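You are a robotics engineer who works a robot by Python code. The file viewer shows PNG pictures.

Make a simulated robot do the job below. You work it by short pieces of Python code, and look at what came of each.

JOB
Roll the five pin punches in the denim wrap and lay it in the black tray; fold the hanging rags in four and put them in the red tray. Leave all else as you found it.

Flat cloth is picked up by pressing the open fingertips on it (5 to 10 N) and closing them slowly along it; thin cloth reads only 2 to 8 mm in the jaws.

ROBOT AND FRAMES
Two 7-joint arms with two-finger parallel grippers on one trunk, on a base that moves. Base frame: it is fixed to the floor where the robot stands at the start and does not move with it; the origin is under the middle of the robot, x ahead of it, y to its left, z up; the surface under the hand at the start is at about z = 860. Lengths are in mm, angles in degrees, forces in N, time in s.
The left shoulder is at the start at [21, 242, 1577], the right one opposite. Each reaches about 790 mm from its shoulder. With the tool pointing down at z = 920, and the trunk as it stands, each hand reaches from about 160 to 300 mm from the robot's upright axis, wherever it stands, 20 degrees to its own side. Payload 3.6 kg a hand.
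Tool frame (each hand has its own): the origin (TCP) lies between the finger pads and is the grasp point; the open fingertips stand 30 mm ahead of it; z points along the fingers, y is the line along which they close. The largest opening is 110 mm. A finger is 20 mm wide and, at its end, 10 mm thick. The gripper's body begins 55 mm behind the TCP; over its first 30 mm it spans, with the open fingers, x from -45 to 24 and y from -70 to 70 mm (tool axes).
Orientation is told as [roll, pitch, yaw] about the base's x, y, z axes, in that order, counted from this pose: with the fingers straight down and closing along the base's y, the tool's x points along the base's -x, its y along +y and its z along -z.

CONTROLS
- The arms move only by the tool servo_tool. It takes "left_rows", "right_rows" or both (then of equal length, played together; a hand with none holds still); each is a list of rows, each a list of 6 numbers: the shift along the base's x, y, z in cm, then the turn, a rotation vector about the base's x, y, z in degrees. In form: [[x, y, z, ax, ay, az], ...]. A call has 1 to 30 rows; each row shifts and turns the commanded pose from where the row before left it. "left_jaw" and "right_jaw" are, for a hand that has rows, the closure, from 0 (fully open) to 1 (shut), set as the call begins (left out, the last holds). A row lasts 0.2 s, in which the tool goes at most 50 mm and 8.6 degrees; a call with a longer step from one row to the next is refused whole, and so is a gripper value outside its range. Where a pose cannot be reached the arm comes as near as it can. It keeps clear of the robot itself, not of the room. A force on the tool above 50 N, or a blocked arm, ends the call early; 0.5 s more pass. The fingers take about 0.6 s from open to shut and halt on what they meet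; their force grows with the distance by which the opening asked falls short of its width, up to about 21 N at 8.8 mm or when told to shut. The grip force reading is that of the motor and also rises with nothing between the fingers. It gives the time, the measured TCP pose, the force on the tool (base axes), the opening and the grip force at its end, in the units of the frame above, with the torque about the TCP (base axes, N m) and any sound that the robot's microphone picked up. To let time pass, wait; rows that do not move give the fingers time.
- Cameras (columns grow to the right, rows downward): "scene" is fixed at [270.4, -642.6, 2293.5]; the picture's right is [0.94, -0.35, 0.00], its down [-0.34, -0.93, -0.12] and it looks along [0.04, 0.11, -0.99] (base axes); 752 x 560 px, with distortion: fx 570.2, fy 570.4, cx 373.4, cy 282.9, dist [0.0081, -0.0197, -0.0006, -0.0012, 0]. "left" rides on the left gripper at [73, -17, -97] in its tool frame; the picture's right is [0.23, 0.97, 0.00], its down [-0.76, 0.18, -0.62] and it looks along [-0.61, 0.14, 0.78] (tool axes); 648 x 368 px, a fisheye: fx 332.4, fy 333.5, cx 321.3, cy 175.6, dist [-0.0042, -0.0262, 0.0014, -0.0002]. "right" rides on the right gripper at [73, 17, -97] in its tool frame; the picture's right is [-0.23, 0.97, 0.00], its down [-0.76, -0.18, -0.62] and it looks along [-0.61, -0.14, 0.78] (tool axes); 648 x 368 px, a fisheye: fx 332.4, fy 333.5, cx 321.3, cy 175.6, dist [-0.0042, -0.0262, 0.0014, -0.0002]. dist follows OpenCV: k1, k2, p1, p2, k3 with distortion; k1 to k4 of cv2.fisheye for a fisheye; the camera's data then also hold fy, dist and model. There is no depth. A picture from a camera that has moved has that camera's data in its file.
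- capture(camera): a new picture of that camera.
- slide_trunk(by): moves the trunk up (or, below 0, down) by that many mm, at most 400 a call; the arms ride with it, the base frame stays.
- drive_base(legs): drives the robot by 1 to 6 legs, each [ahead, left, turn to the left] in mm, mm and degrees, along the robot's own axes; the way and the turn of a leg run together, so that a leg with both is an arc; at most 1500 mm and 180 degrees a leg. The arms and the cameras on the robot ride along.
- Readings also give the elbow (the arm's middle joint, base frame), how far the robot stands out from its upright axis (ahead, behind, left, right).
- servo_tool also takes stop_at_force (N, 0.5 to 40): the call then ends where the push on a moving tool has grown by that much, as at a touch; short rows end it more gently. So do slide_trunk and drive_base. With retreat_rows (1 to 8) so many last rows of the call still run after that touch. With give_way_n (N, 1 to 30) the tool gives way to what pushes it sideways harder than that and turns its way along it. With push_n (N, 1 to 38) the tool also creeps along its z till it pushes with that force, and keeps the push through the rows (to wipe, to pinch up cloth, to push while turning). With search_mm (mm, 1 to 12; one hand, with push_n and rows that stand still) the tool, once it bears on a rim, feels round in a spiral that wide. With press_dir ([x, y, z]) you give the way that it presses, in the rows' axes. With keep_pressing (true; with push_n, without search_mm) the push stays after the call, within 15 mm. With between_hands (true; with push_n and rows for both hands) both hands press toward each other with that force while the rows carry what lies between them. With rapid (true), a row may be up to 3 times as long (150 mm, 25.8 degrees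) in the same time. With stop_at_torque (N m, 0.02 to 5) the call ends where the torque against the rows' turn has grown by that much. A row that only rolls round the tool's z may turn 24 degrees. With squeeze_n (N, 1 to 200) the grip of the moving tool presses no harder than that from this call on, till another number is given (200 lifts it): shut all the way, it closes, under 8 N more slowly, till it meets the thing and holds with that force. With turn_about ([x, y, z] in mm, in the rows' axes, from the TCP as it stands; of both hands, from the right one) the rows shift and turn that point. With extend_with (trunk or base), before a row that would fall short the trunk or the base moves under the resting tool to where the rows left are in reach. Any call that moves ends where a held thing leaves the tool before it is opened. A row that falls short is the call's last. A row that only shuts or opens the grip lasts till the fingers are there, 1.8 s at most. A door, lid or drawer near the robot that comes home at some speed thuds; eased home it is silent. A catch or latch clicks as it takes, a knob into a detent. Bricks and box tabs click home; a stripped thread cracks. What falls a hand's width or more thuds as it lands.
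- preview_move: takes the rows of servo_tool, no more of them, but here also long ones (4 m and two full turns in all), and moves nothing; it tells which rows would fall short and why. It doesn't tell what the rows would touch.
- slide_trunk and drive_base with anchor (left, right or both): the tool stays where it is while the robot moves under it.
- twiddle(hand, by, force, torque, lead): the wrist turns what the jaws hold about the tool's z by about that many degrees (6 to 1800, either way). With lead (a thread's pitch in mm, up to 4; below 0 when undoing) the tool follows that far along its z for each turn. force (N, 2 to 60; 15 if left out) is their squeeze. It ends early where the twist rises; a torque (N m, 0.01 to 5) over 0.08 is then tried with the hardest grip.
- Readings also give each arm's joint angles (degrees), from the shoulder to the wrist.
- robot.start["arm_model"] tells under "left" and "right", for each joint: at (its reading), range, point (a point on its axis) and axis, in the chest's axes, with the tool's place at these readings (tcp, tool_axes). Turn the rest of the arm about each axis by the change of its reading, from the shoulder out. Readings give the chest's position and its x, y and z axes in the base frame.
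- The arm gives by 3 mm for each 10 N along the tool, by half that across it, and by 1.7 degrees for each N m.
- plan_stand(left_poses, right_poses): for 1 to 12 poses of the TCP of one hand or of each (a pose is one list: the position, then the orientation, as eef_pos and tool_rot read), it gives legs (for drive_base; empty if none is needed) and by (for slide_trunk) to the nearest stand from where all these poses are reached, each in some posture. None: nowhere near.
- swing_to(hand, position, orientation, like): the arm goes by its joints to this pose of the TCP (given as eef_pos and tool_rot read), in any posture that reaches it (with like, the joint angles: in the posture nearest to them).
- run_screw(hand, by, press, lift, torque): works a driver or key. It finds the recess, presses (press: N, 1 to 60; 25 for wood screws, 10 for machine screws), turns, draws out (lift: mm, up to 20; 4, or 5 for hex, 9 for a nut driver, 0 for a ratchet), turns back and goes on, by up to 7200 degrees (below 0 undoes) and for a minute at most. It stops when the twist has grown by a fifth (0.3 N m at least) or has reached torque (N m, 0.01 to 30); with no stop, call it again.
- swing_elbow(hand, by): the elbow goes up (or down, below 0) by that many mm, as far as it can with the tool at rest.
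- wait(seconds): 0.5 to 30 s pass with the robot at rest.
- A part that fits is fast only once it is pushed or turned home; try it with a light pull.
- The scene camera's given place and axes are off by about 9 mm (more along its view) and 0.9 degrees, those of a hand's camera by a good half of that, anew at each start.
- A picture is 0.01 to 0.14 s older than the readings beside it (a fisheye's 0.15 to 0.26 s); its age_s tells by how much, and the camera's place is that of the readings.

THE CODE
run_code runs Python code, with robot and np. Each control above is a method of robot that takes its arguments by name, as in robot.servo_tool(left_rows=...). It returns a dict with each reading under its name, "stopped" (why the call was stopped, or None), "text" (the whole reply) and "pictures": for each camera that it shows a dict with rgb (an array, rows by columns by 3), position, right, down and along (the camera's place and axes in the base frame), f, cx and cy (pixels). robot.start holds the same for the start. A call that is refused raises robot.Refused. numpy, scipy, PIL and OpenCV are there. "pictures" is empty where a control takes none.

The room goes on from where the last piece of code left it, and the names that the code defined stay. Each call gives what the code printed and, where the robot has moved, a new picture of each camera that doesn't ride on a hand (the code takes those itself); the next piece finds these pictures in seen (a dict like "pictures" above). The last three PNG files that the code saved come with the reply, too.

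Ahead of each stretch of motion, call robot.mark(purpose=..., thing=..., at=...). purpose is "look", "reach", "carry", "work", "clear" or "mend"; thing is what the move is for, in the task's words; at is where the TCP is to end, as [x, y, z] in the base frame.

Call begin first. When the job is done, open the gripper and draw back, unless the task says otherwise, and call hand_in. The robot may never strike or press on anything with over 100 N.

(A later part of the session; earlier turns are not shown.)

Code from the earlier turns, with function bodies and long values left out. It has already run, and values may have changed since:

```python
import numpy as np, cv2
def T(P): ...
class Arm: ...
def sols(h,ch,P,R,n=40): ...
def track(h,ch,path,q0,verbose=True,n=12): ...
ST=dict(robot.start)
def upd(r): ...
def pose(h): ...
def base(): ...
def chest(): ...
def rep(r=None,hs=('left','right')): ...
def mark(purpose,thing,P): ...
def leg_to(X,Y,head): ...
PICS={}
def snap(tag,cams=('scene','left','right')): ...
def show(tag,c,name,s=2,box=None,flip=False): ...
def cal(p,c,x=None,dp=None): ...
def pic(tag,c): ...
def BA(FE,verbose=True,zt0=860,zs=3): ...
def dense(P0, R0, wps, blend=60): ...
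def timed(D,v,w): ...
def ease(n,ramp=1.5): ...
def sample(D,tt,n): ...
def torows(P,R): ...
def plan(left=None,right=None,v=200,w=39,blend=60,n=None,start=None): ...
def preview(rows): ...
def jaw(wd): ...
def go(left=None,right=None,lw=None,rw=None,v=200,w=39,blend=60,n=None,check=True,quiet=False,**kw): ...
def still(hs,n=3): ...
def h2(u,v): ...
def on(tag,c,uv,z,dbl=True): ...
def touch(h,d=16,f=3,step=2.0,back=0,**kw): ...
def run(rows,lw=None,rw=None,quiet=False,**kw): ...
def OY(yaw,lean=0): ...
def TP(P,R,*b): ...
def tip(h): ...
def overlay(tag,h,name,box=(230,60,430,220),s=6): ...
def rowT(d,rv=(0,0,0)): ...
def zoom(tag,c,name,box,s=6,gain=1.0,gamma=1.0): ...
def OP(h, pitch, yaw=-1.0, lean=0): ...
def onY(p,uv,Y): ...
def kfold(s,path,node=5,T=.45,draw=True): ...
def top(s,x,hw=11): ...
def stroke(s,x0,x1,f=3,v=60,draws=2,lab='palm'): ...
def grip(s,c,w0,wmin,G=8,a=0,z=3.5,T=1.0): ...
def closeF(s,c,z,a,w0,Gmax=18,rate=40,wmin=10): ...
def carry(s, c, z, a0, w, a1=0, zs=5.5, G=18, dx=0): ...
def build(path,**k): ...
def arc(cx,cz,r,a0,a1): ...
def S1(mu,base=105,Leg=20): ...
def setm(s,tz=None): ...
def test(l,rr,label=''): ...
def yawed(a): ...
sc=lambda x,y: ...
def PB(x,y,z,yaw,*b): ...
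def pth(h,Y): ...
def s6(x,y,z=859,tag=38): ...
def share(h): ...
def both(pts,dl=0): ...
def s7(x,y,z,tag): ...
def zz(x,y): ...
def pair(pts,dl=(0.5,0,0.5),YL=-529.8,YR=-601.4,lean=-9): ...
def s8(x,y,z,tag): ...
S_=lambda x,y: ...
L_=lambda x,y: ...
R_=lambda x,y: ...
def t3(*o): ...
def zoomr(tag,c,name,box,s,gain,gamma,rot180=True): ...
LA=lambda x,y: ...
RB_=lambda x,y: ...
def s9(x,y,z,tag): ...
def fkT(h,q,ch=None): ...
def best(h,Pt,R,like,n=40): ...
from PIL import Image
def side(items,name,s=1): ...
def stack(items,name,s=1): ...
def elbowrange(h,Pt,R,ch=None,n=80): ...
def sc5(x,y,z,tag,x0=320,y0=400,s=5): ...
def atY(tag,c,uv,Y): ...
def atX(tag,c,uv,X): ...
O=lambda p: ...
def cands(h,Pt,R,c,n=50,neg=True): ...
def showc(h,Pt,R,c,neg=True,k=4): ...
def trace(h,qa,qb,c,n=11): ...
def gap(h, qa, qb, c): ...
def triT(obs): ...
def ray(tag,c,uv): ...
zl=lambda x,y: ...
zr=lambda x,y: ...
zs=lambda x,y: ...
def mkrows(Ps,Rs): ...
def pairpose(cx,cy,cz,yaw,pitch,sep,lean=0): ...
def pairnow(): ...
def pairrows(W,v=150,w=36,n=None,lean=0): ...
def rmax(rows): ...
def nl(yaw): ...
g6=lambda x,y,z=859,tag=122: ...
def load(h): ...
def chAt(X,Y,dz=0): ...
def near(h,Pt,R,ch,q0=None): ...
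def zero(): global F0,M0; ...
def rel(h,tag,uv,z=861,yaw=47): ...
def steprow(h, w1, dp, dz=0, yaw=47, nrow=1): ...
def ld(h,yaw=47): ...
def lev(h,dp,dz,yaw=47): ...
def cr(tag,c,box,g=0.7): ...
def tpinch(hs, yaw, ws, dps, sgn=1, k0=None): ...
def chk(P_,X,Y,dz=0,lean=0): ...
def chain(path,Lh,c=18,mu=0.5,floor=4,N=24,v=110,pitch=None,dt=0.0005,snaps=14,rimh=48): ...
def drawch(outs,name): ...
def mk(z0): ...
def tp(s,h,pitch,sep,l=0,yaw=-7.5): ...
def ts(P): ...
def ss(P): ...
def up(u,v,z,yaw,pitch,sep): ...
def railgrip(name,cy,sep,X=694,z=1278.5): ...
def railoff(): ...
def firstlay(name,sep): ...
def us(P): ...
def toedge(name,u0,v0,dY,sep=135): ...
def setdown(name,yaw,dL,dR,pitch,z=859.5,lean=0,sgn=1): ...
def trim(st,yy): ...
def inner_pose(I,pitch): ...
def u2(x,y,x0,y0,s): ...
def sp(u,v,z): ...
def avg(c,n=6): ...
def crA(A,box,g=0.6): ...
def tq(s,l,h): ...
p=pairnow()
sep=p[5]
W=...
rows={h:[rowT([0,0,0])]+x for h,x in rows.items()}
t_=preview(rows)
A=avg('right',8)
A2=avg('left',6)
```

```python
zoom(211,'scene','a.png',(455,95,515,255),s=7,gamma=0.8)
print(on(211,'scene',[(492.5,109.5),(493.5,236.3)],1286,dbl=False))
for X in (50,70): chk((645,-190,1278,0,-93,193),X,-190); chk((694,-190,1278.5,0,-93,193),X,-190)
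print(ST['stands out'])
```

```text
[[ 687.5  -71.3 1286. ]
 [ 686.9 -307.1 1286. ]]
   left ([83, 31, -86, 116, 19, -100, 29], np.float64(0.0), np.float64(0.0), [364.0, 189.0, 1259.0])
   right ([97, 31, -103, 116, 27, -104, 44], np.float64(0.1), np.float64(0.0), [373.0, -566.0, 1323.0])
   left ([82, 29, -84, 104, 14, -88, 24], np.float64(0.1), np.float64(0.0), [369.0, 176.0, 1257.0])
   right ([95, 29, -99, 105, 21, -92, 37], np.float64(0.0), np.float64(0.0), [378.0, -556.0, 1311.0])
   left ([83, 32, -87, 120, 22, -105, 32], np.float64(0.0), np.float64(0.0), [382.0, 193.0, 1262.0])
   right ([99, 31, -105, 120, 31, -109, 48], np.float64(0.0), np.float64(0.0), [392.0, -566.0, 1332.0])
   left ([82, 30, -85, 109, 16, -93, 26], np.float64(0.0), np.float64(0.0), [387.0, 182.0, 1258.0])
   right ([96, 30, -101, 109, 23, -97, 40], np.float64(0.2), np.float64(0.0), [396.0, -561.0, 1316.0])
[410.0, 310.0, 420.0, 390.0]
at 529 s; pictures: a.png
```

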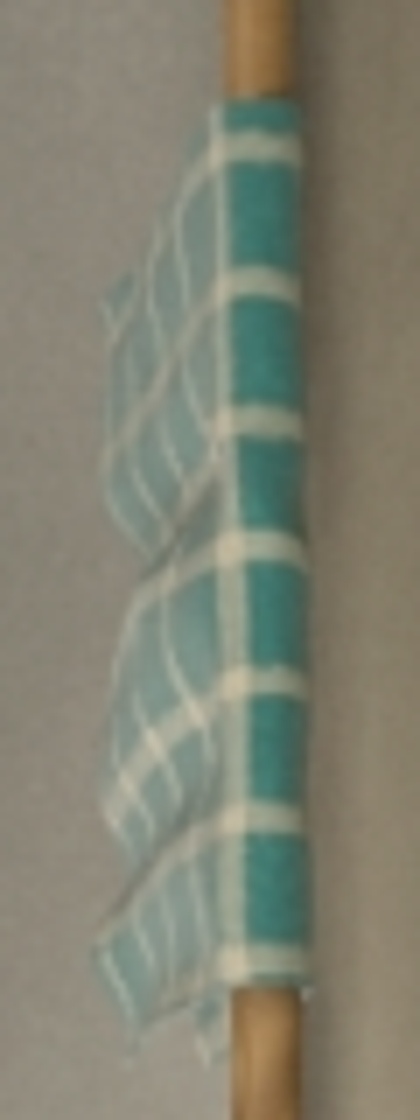

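```python
mark('reach','teal rag',(615,-189,1278))
r=upd(robot.drive_base(legs=[leg_to(50,-189,0)])); p=pairnow(); print(p.round(1),base(),r['stopped'])
W=[(p[0]+20,-189,1010,-5,-26,135),(520,-189,1170,-2,-62,170),(600,-189,1268,0,-89,190),(645,-189,1278,0,-93,196)]
rows=pairrows(W,v=190,w=35); t_=preview(rows); print(rmax(rows),t_)
if 'every row' in t_ and not r['stopped']:
    r=run(rows,lw=60,rw=60); print(pairnow().round(1)); snap(212); stack([pic(212,'left')['rgb'],pic(212,'right')['rgb']],'a.png',2)
```

```text
[ 416.6 -183.5  932.6   -7.6  -14.2  118.5] (np.float64(45.67371243062829), np.float64(-190.69809121437024), -0.1999999999999993) None
{'left': (14, 35, np.float64(7.6)), 'right': (14, 36, np.float64(7.6))} every row is in reach
NOTE ['stops so far: 1']
left: P[ 615.1  -92.6 1277.1] z[1.0, 0.0, 0.05] y[-0.05, -0.01, 1.0] w=60.1 gf=0.1 F[-2.9 -2.5  0.9] q[90, 32, -94, 116, 23, -102, 36] el[369, 190, 1289]
right: P[ 614.8 -288.1 1276. ] z[1.0, 0.0, 0.06] y[0.06, 0.0, -1.0] w=60.1 gf=0.1 F[ 1.3  0.6 -0.5] q[100, 30, -106, 116, 28, -104, 47] el[372, -564, 1336]
t 534.0 base [  45.7 -190.7   -0.2] chest [  69.2 -191.5 1310.8]
[ 644.9 -190.3 1278.2   -0.1  -93.2  195.7]
at 534 s; pictures: scene, a.png
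```

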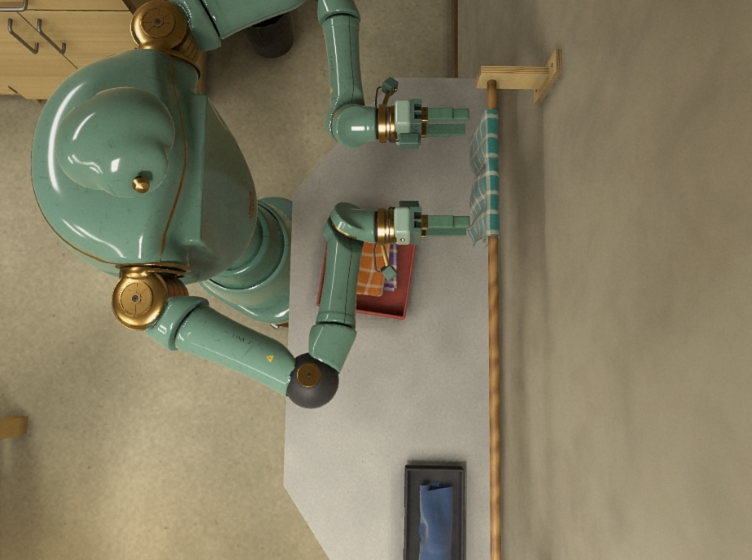

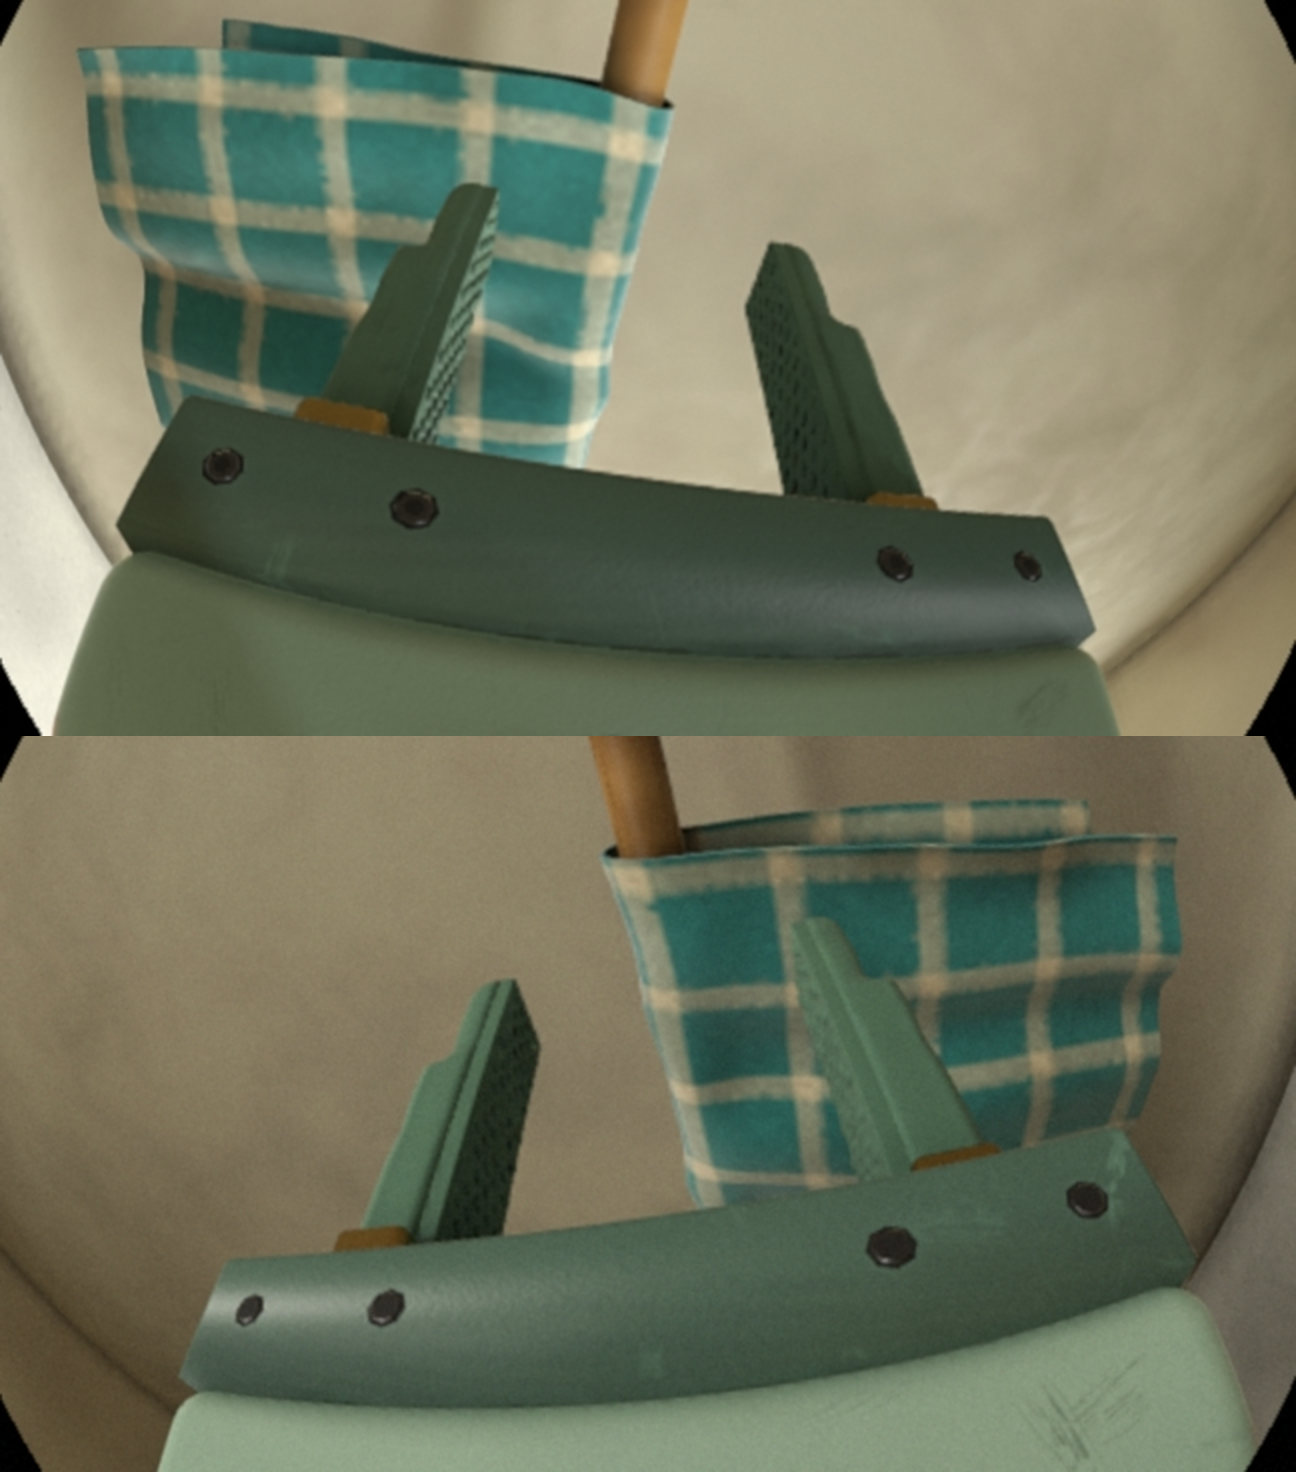

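```python
for h,pts in (('left',[('edge',(630,97),677),('front',(78,48),677),('back',(222,20),697),('railtop',(667,100),688),('railbot',(603,85),688)]),('right',[('edge',(650,858-736),677),('front',(1176,838-736),677),('back',(1088,802-736),697),('railtop',(617,850-736),688),('railbot',(684,845-736),688)])):
    for nm,uv,X in pts: print(h,nm,atX(212,h,h2(*uv),X).round(1))
print(tip('left'),tip('right'))
# compare with the orange rag's pictures on the rail
print([k for k in PICS if k[0]>=168 and k[0]<=176])
zoom(212,'scene','b.png',(455,95,515,255),s=7,gamma=0.8)
```

```text
left edge [ 677.   -69.2 1193.4]
left front [ 677.   -56.6 1084.6]
left back [ 697.   -59.9 1104.3]
left railtop [ 688.   -72.5 1194.7]
left railbot [ 688.   -70.7 1184.6]
right edge [ 677.  -349.3 1355.2]
right front [ 677.  -330.6 1287.3]
right back [ 697.  -334.6 1301.3]
right railtop [ 688.  -351.5 1366.8]
right railbot [ 688.  -348.2 1356. ]
[ 645.1  -92.5 1278.7] [ 644.7 -288.1 1277.7]
Traceback (most recent call last):
  File "code299", line 5, in <module>
    print([k for k in PICS if k[0]>=168 and k[0]<=176])
                              ^^^^^^^^^
TypeError: '>=' not supported between instances of 'str' and 'int'
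at 534 s; pictures: none, as the robot has not moved
```

```python
for h,pts in (('left',[('edge',(630,97),677),('front',(78,48),677),('back',(222,20),697),('railtop',(667,100),688),('railbot',(603,85),688)]),('right',[('edge',(650,858-736),677),('front',(1176,838-736),677),('back',(1088,802-736),697),('railtop',(617,850-736),688),('railbot',(684,845-736),688)])):
    for nm,uv,X in pts: print(h,nm,atX(212,h,uv,X).round(1))
ks=sorted(set(k[0] for k in PICS if isinstance(k[0],int)))
for k in ks:
    if (k,'left') in PICS and PICS[k,'left']['st']['left_eef_pos'][2]>1250 and k>100: print(k,T(PICS[k,'left']['st']['left_eef_pos']),PICS[k,'left']['st']['left_gripper_width'])
zoom(212,'scene','b.png',(455,95,515,255),s=7,gamma=0.8)
```

```text
left edge [ 677.   -72.5 1277.5]
left front [ 677.   -67.  1105.3]
left back [ 697.   -66.2 1152.4]
left railtop [ 688.   -74.6 1288.7]
left railbot [ 688.   -73.7 1270.8]
right edge [ 677.  -309.4 1277. ]
right front [ 677.  -300.9 1122.9]
right back [ 697.  -305.3 1145.2]
right railtop [ 688.  -309.7 1286.3]
right railbot [ 688.  -307.5 1268.8]
114 [ 560.4 -624.5 1276.5] 70.0
115 [ 560.6 -624.9 1276.1] 70.0
116 [ 661.7 -687.9 1277.1] 59.7
117 [ 662.  -687.3 1276.2] 20.8
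118 [ 639.4 -687.4 1277.5] 2.6
119 [ 639.6 -687.7 1277. ] 2.3
172 [ 615.5 -390.5 1276.9] 59.4
173 [ 663.7 -391.9 1275.7] 20.1
174 [ 639.7 -391.8 1276.4] 2.3
212 [ 615.1  -92.6 1277.1] 60.1
at 534 s; pictures: b.png
```

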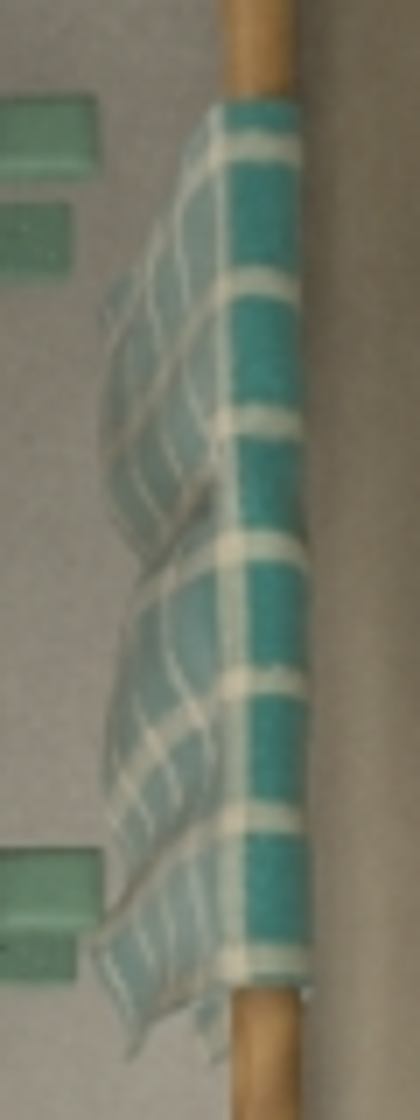

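```python
railgrip('teal rag',-191,197)
snap(213); stack([np.hstack([pic(173,'left')['rgb'],pic(213,'left')['rgb']]),np.hstack([pic(173,'right')['rgb'],pic(213,'right')['rgb']])],'a.png',1.3)
```

```text
NOTE ['stops so far: 1']
[ 693.3 -191.2 1278.6    0.   -93.1  196.8] [array([-3.4, -2.7,  1.1]), array([ 1. ,  0.5, -0.6])]
NOTE ['stops so far: 1']
537.9 [(20.5, 4.8), (21.1, 8.1)]
at 538 s; pictures: scene, a.png
```

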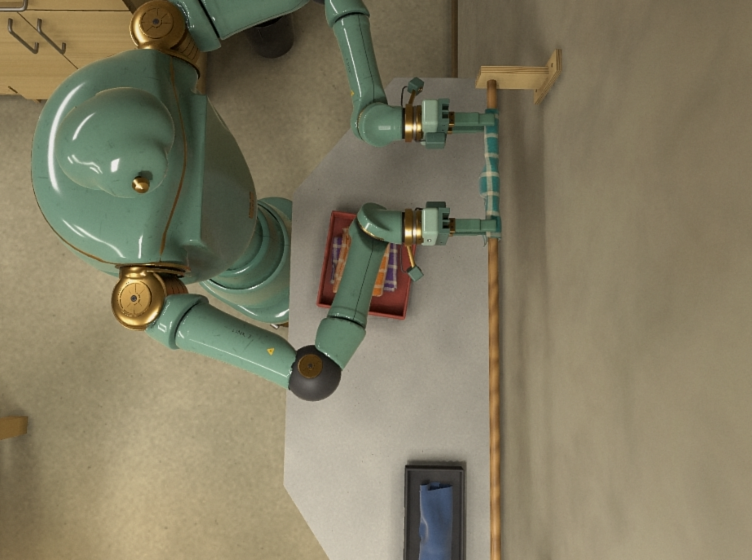

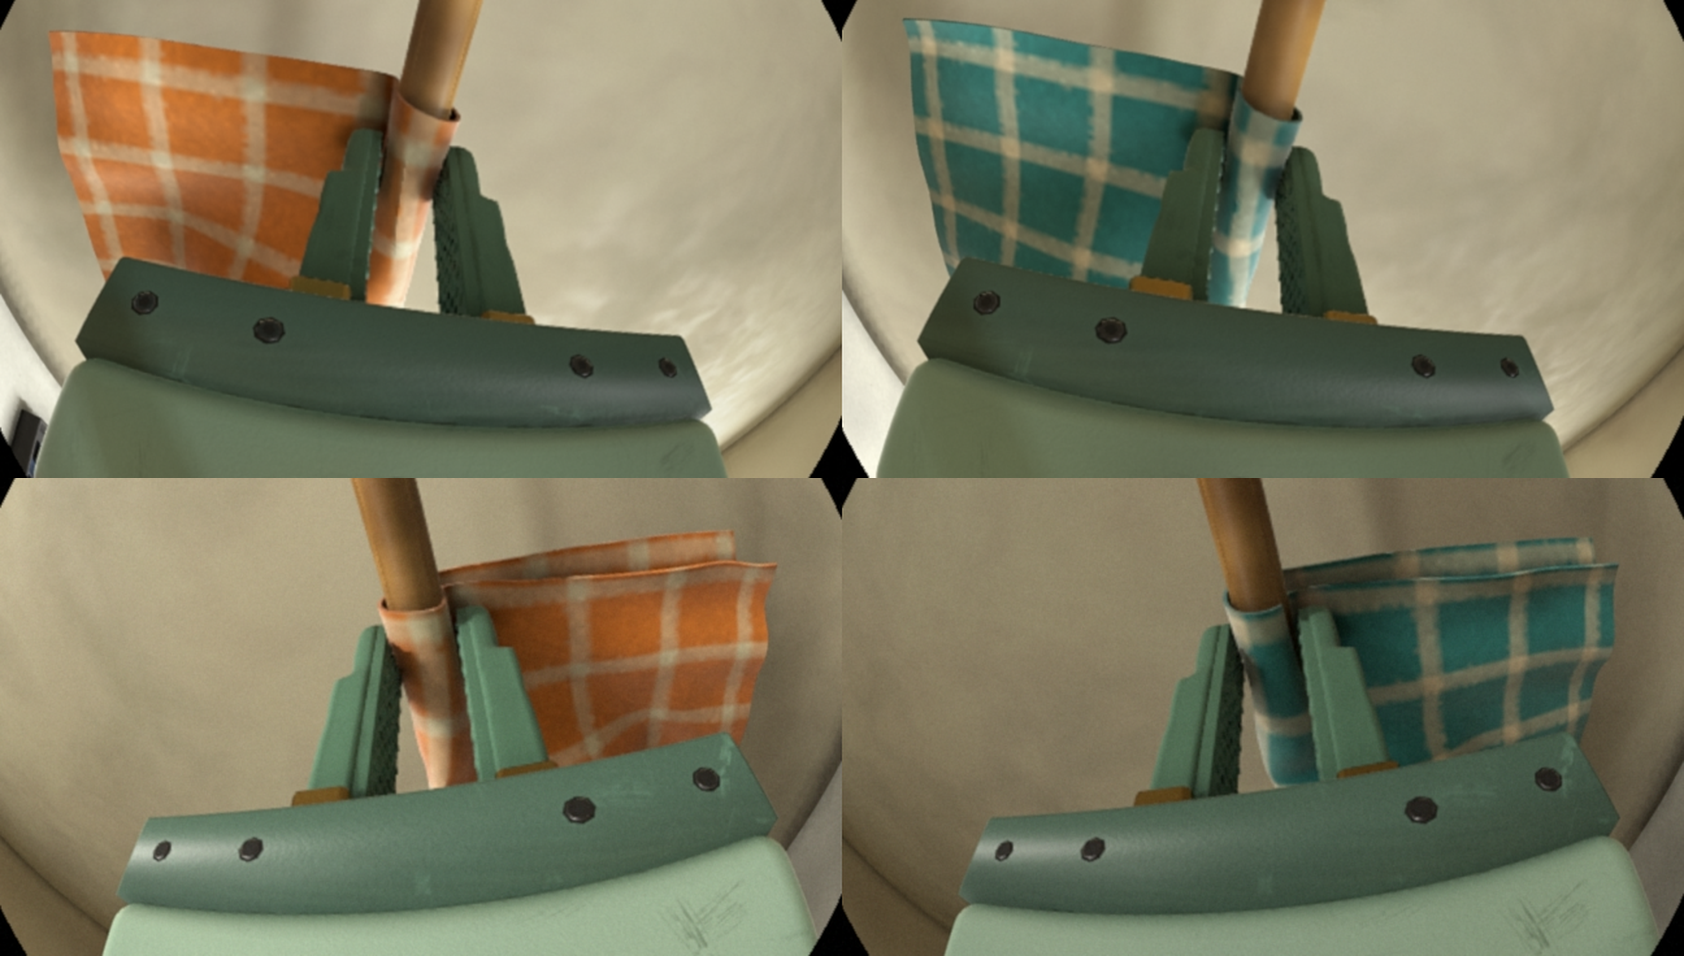

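```python
railoff()
snap(214); stack([np.hstack([pic(174,'left')['rgb'],pic(214,'left')['rgb']]),np.hstack([pic(174,'right')['rgb'],pic(214,'right')['rgb']])],'a.png',1.3)
```

```text
NOTE ['stops so far: 1']
540.9 [(2.3, 9.0, array([-3.1, -2.3,  0.5])), (3.0, 9.0, array([ 1.1,  0.7, -0.7]))]
NOTE ['stops so far: 1']
541.8 [(2.3, 21.3), (2.6, 20.9)]
at 542 s; pictures: scene, a.png
```

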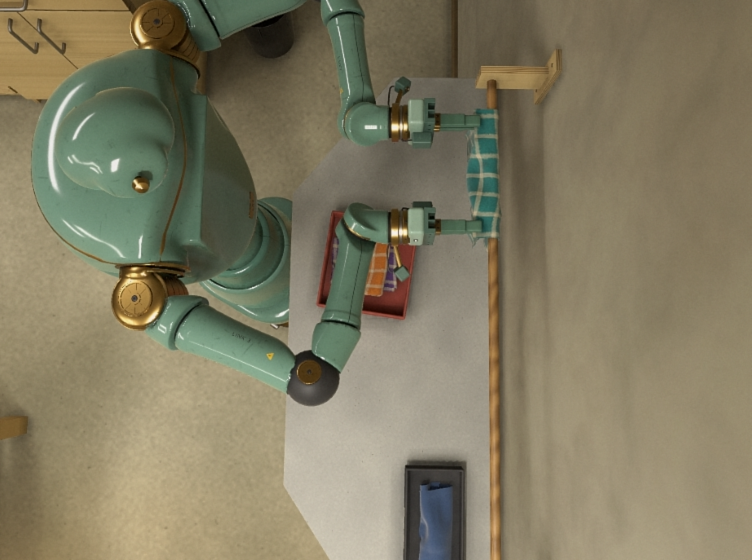

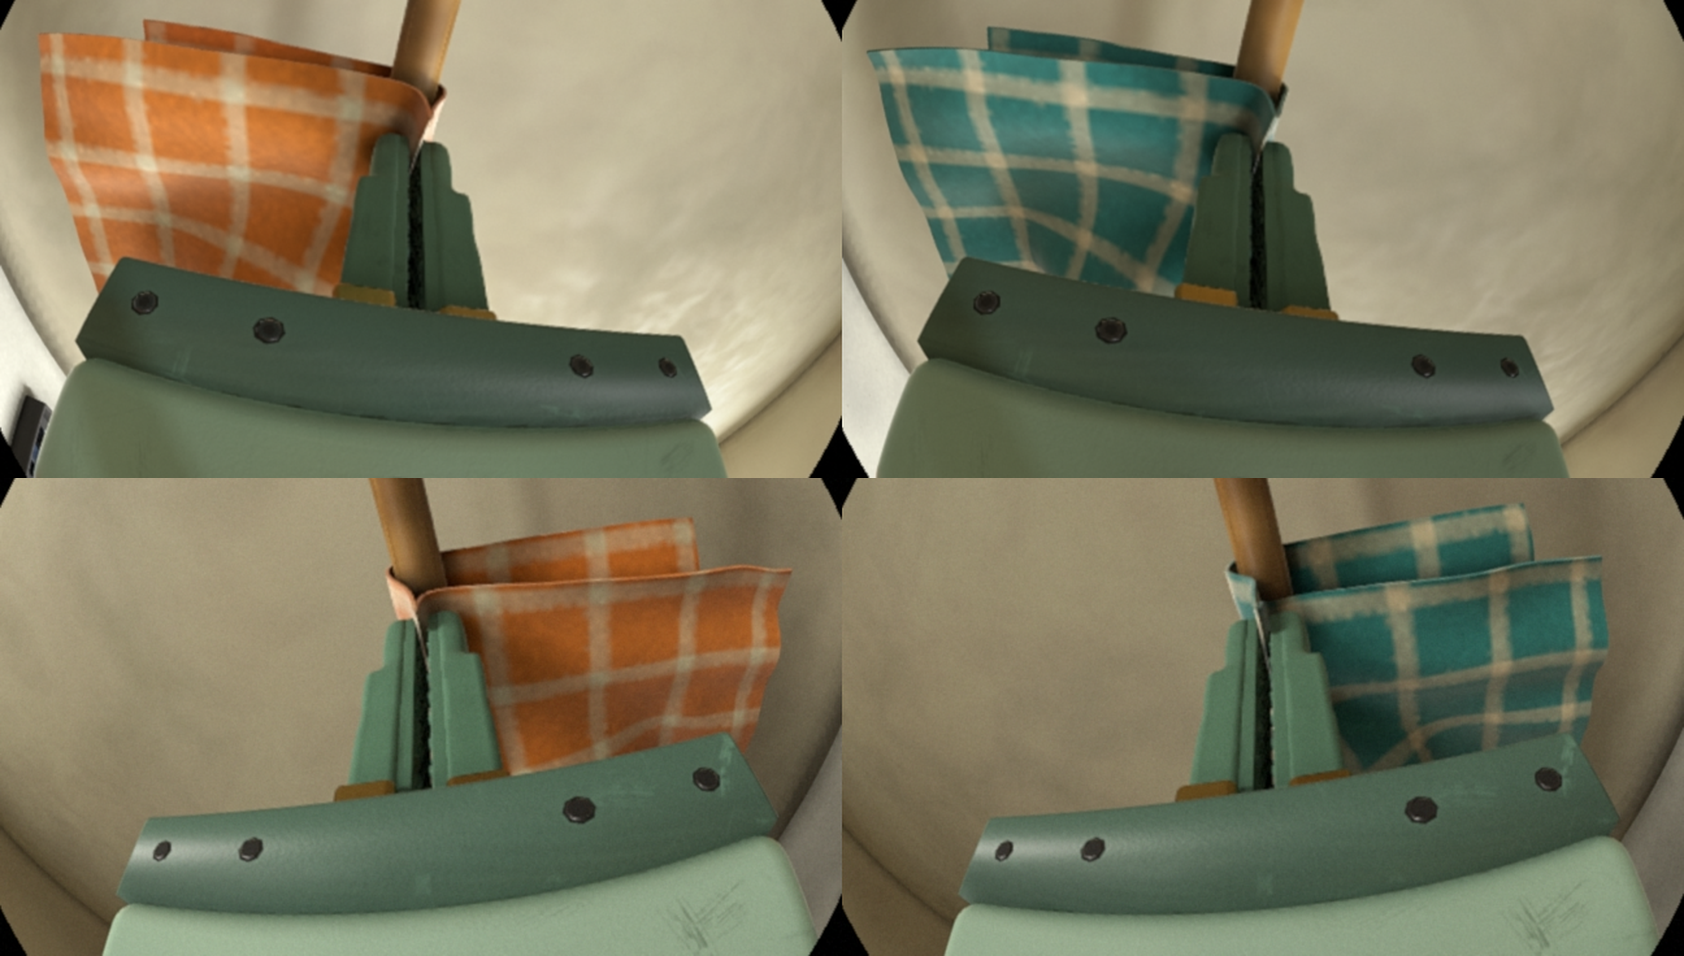

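```python
p=pairnow(); cy=p[1]; b=base()
mark('carry','teal rag',np.array(up(-64,0,897,0,0,0)[:3]))
W=[(618,cy,1281,0,-84,198),(568,cy,1195,4,-62,202),(578,cy+8,1125,9,-47,205),(603,b[1]+18,1088,12,-41,206)]
rows=pairrows(W,v=130,w=33); t_=preview(rows); print(rmax(rows),t_)
if 'every row' in t_:
    r=run(rows); print(pairnow().round(1)); snap(215); stack([pic(215,'left')['rgb'],pic(215,'right')['rgb']],'a.png',2)
```

```text
{'left': (13, 26, np.float64(5.4)), 'right': (13, 26, np.float64(5.4))} every row is in reach
NOTE ['stops so far: 1']
left: P[ 562.4  -75.5 1110.3] z[0.65, 0.14, -0.75] y[0.73, 0.16, 0.66] w=2.3 gf=21.0 F[-0.9 -0.8 -0.3] q[78, 29, -83, 111, 74, -116, 38] el[365, 177, 1239]
right: P[ 605.1 -277.3 1111.2] z[0.64, 0.14, -0.75] y[-0.74, -0.15, -0.66] w=2.6 gf=21.6 F[ 0.3  0.6 -0.5] q[94, 30, -102, 103, 69, -74, 6] el[372, -565, 1311]
t 545.2 base [  45.7 -190.7   -0.2] chest [  68.5 -191.5 1313.6]
[ 603.1 -172.3 1088.2   11.9  -41.2  206.3]
at 545 s; pictures: scene, a.png
```

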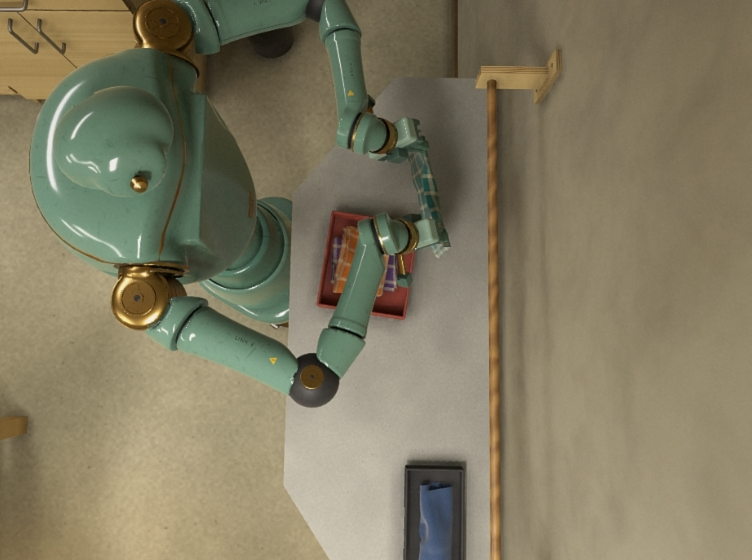

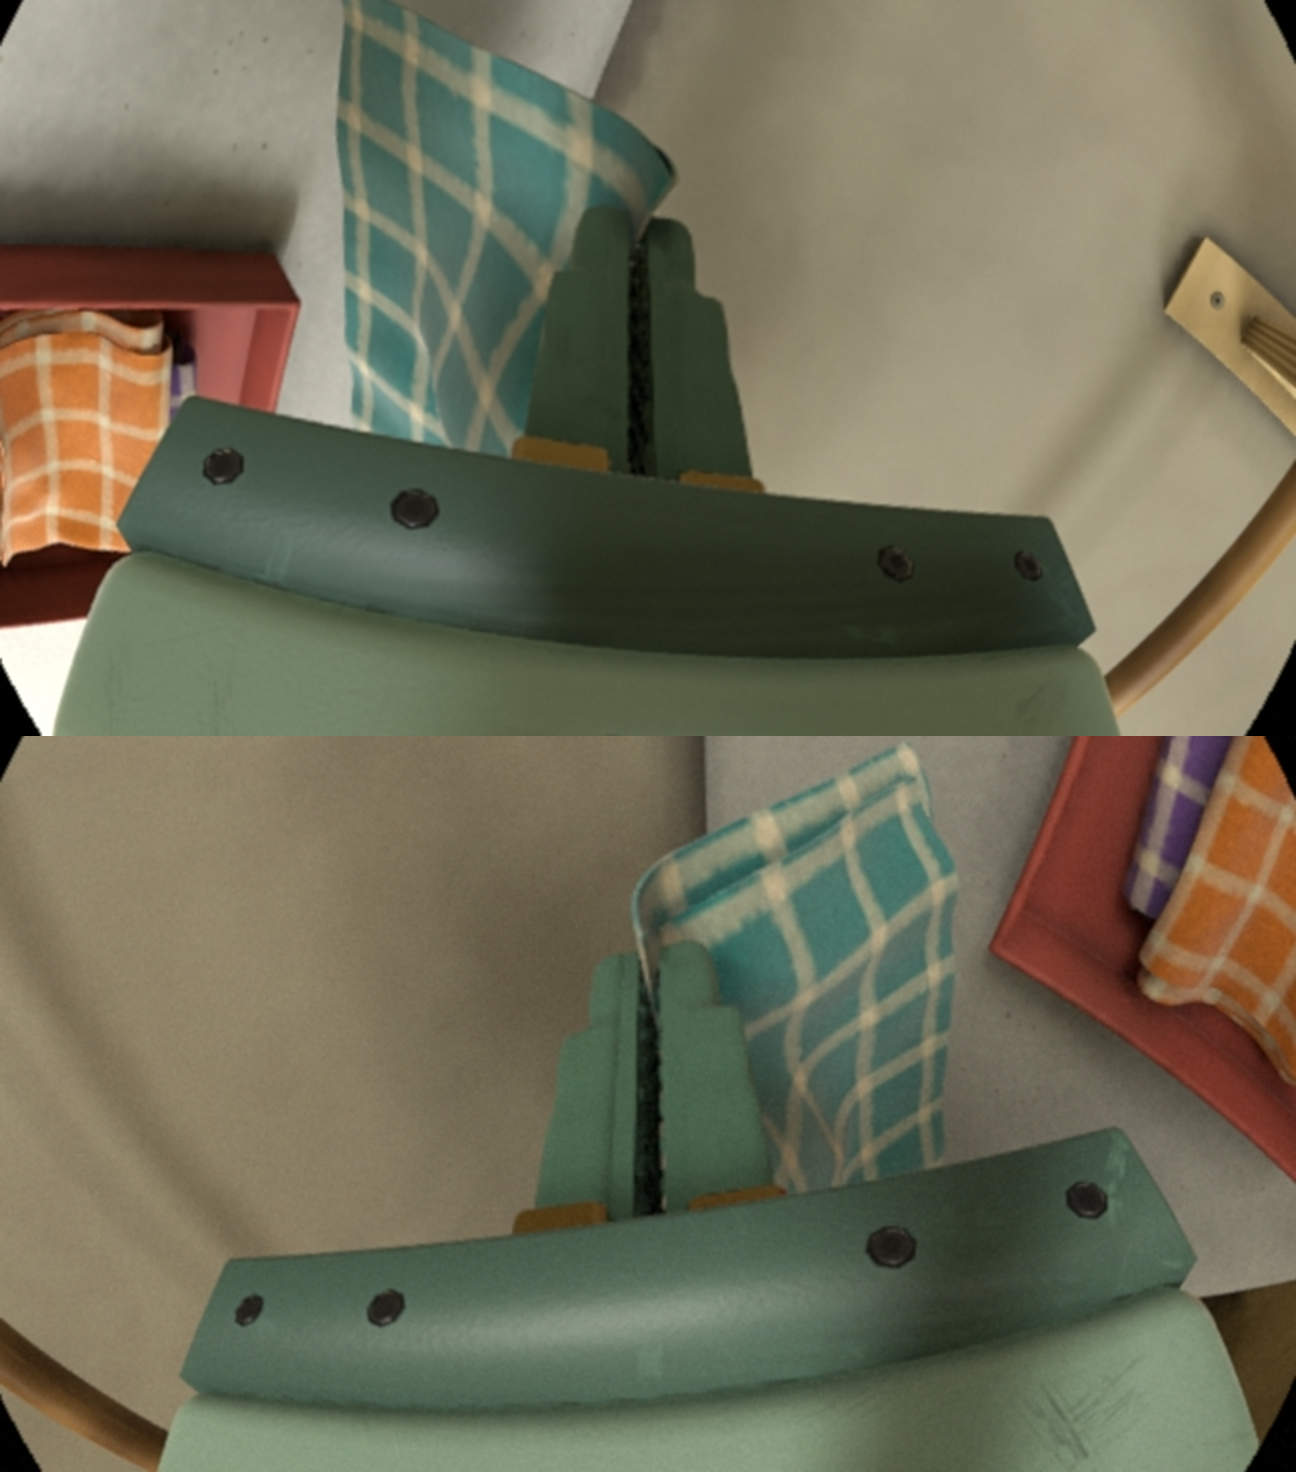

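```python
r=upd(robot.drive_base(legs=[leg_to(46,-605,0)])); print(pairnow().round(1),base(),r['stopped'])
snap(216); stack([pic(216,'left')['rgb'],pic(216,'right')['rgb']],'a.png',2)
if not r['stopped']:
    r=firstlay('teal rag',209); snap(217); stack([pic(217,'left')['rgb'],pic(217,'right')['rgb']],'b.png',2); zoom(217,'scene','c.png',(300,290,440,460),s=6,gamma=0.7)
```

```text
[ 604.7 -591.8 1087.8   12.2  -41.3  206. ] (np.float64(47.75213678233995), np.float64(-613.0025313428328), 0.3999999999999986) None
18 every row is in reach
NOTE ['stops so far: 1']
left: P[ 333.1 -537.6  897.4] z[0.25, 0.06, -0.97] y[0.94, 0.2, 0.26] w=2.6 gf=20.8 F[1.7 0.3 6. ] q[51, 26, -98, 120, 67, -114, 57] el[302, -261, 1113]
right: P[ 376.2 -742.1  896.5] z[0.25, 0.05, -0.97] y[-0.94, -0.2, -0.26] w=2.6 gf=21.2 F[0.  0.5 1.8] q[72, 35, -117, 121, 59, -80, 24] el[339, -1014, 1203]
t 555.7 base [  47.9 -613.1    0.4] chest [  70.4 -614.2 1313.9]
at 556 s; pictures: scene, a.png, b.png, c.png
```

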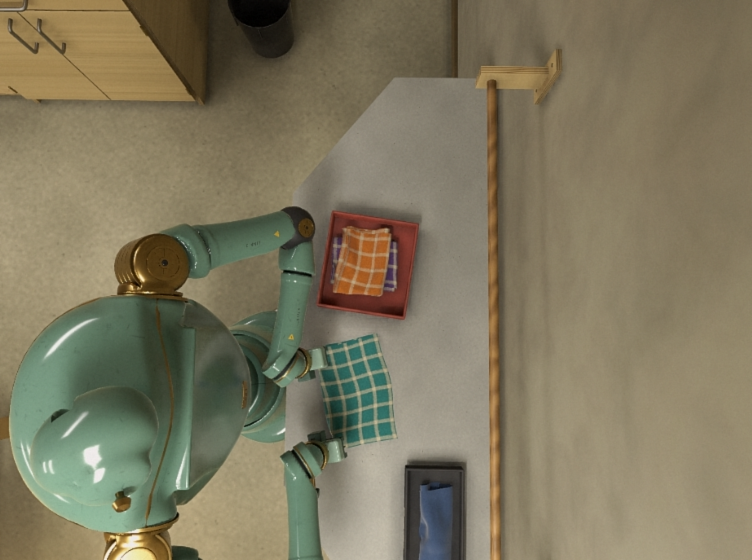

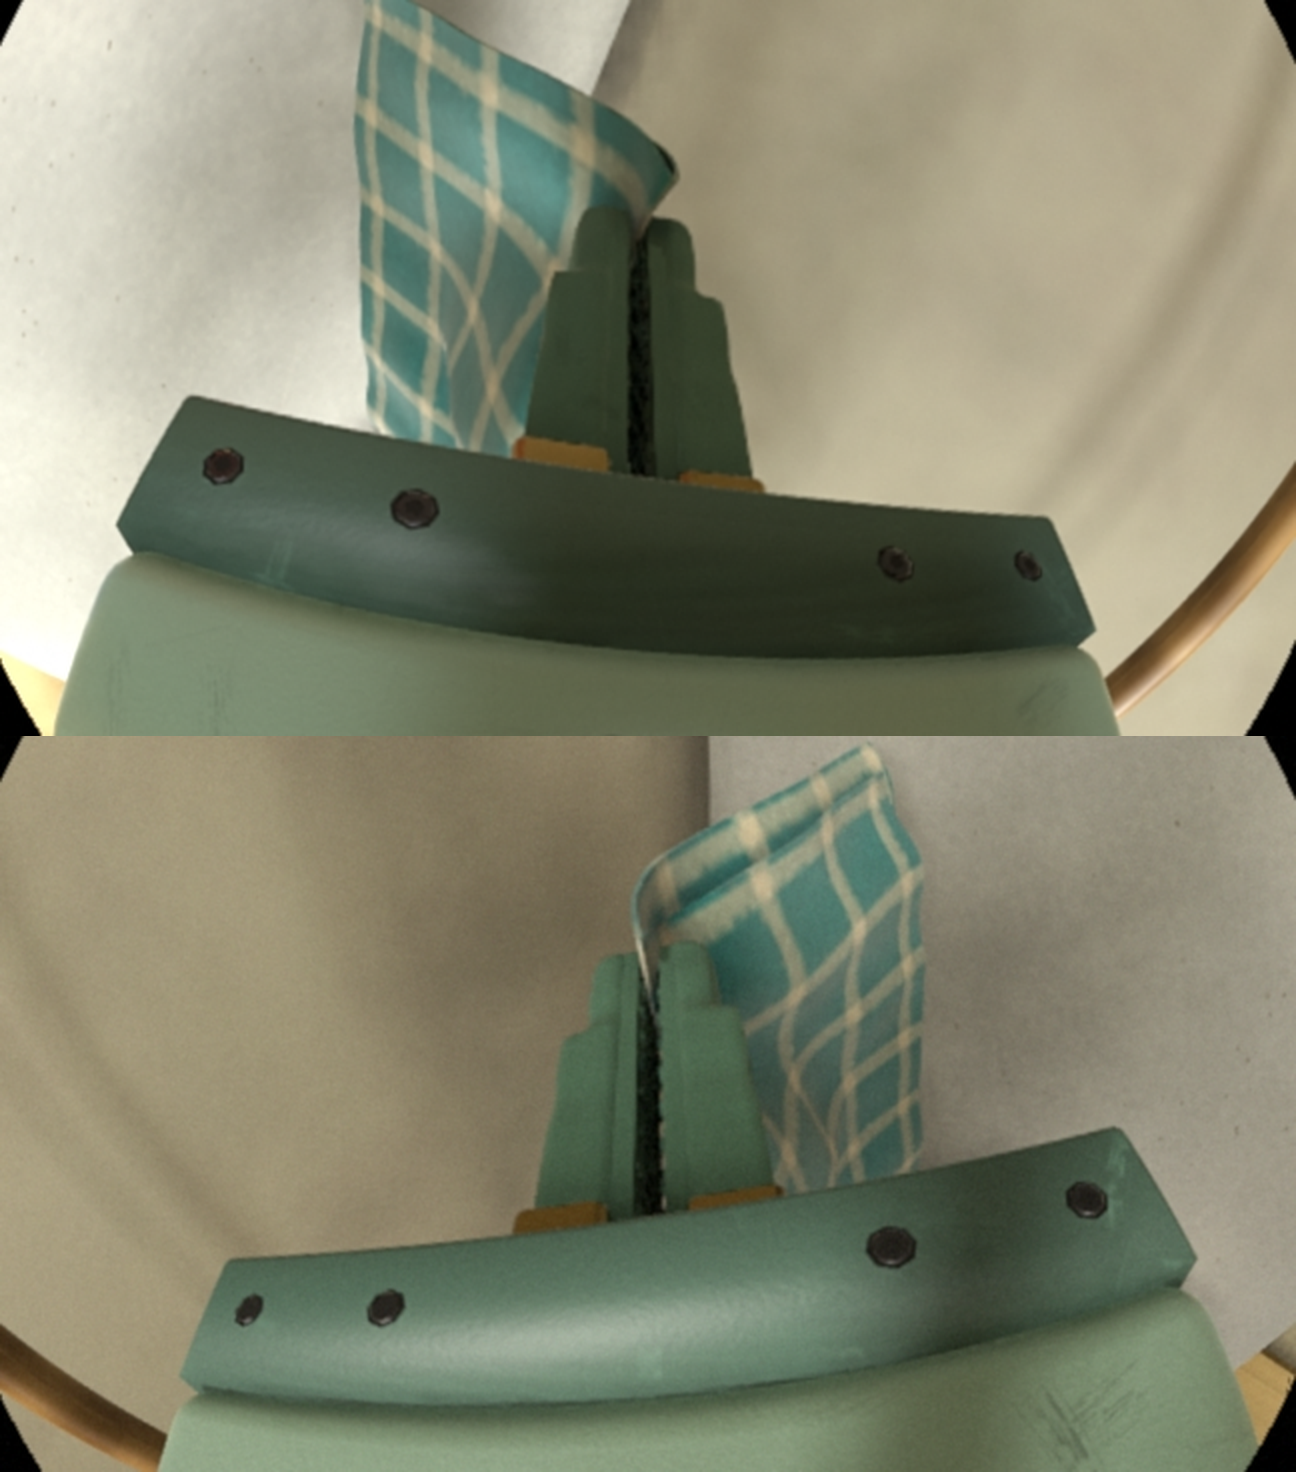

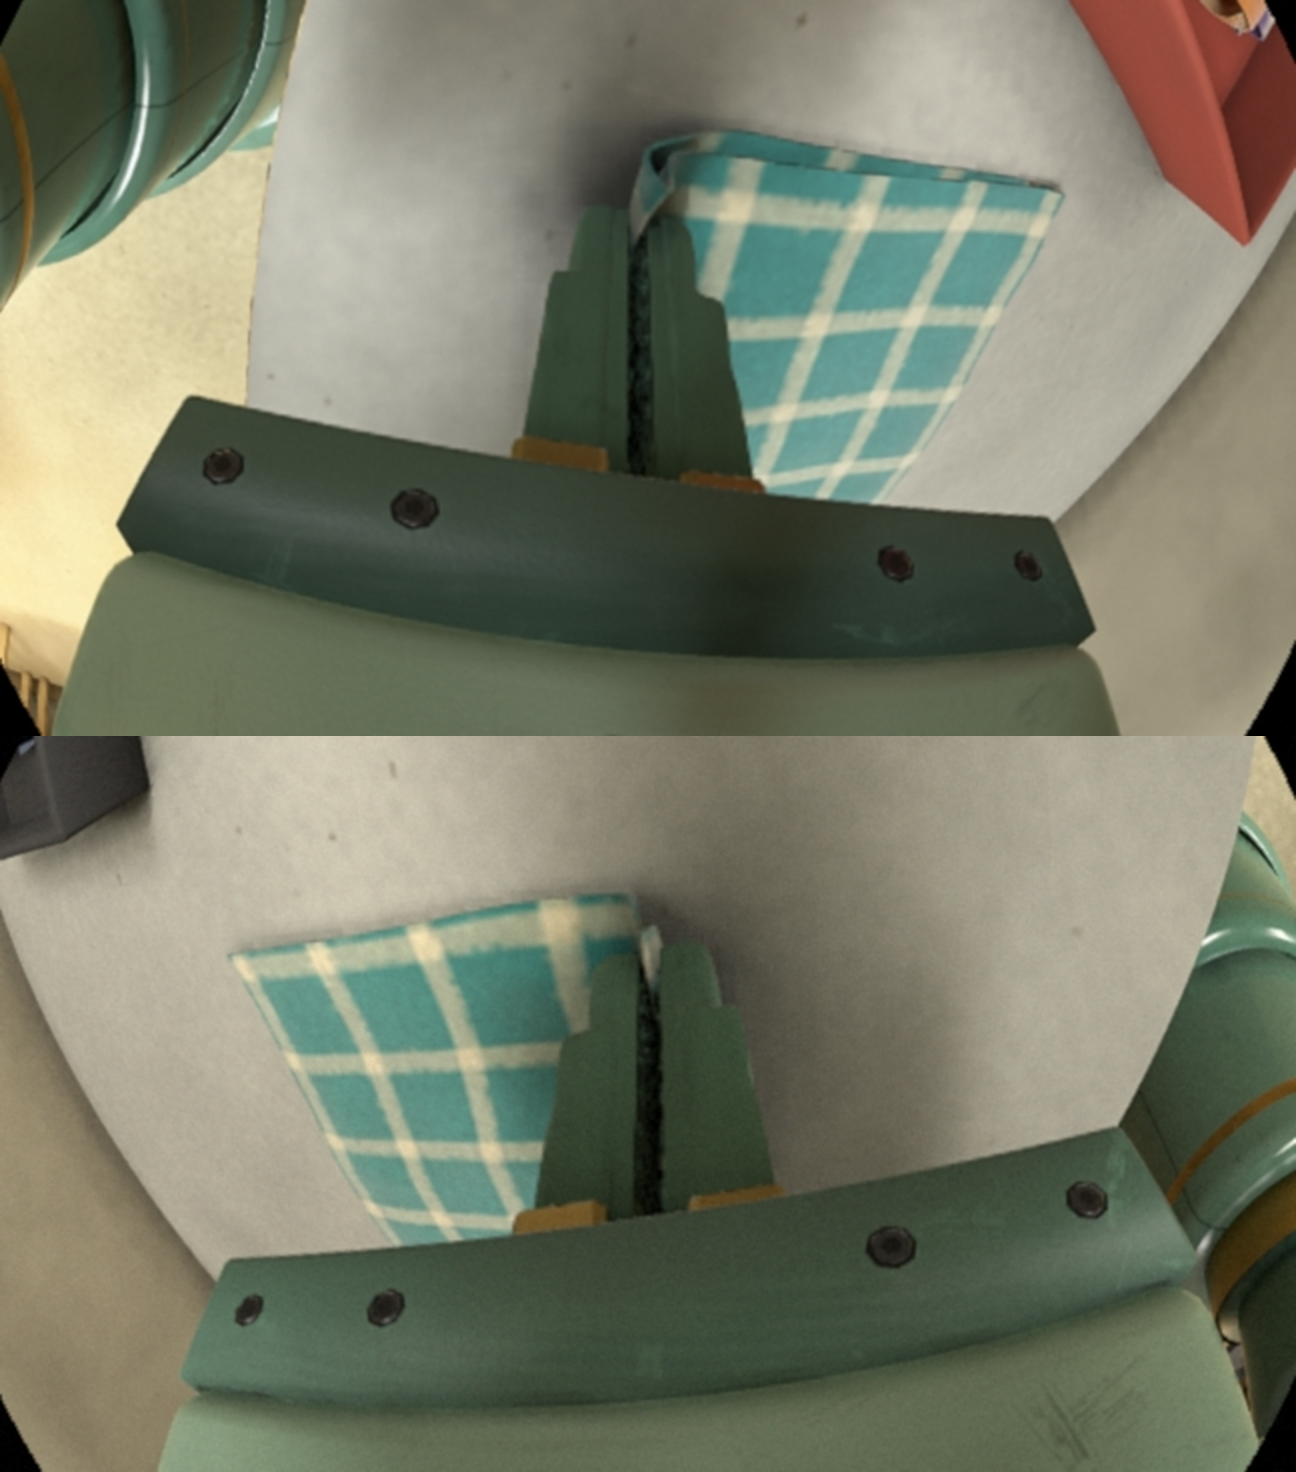

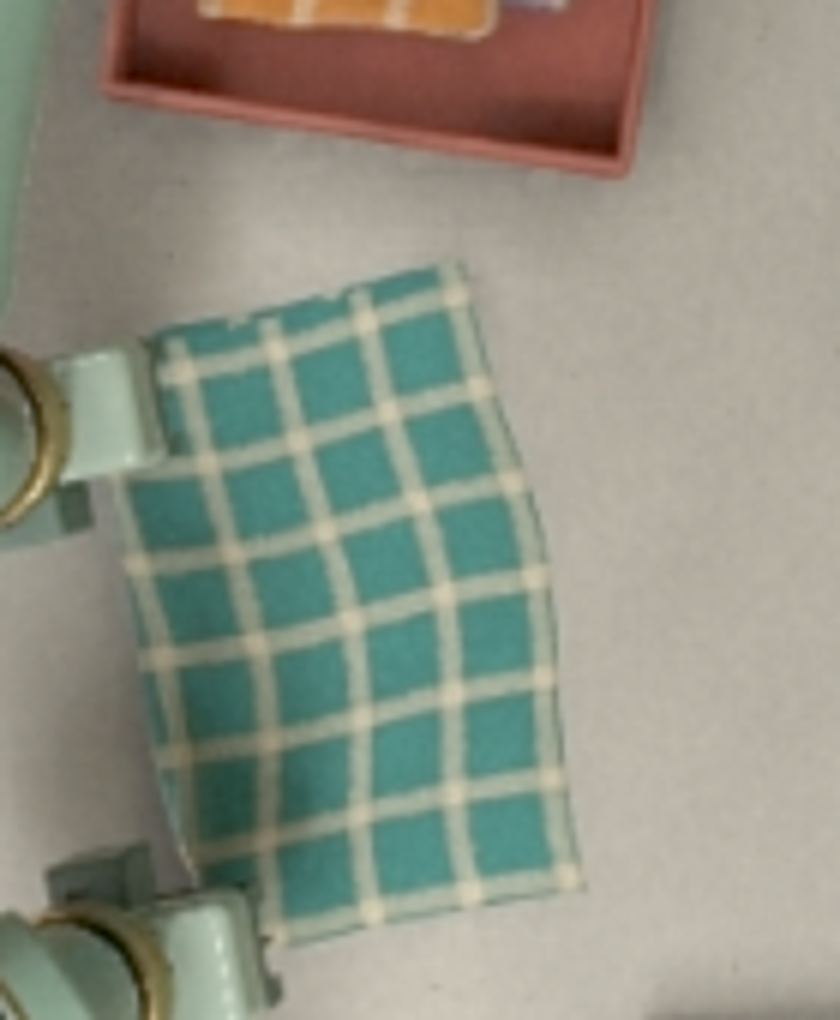

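```python
print('R',[us(q) for q in on(217,'right',[(230,956-736),(420,925-736),(550,897-736),(632,893-736)],860)])
print('L',[us(q) for q in on(217,'left',[(1065,192),(850,150),(720,131),(735,155)],860)])
print('S',[us(sc5(x,y,860,217,300,290,6)) for x,y in ((585,888),(280,945),(462,260),(150,335),(555,590),(150,720))])
zoom(217,'scene','c.png',(315,205,425,325),s=9,gamma=0.7)
```

```text
R [(81.2, -129.4), (-2.6, -126.2), (-41.1, -128.1), (-60.6, -126.6)]
L [(87.6, 133.4), (-8.0, 129.3), (-44.9, 128.3), (-39.3, 122.9)]
S [(84.2, -122.8), (-42.4, -120.7), (84.9, 137.8), (-48.5, 132.8), (96.0, -2.7), (-77.7, -21.8)]
at 556 s; pictures: c.png
```

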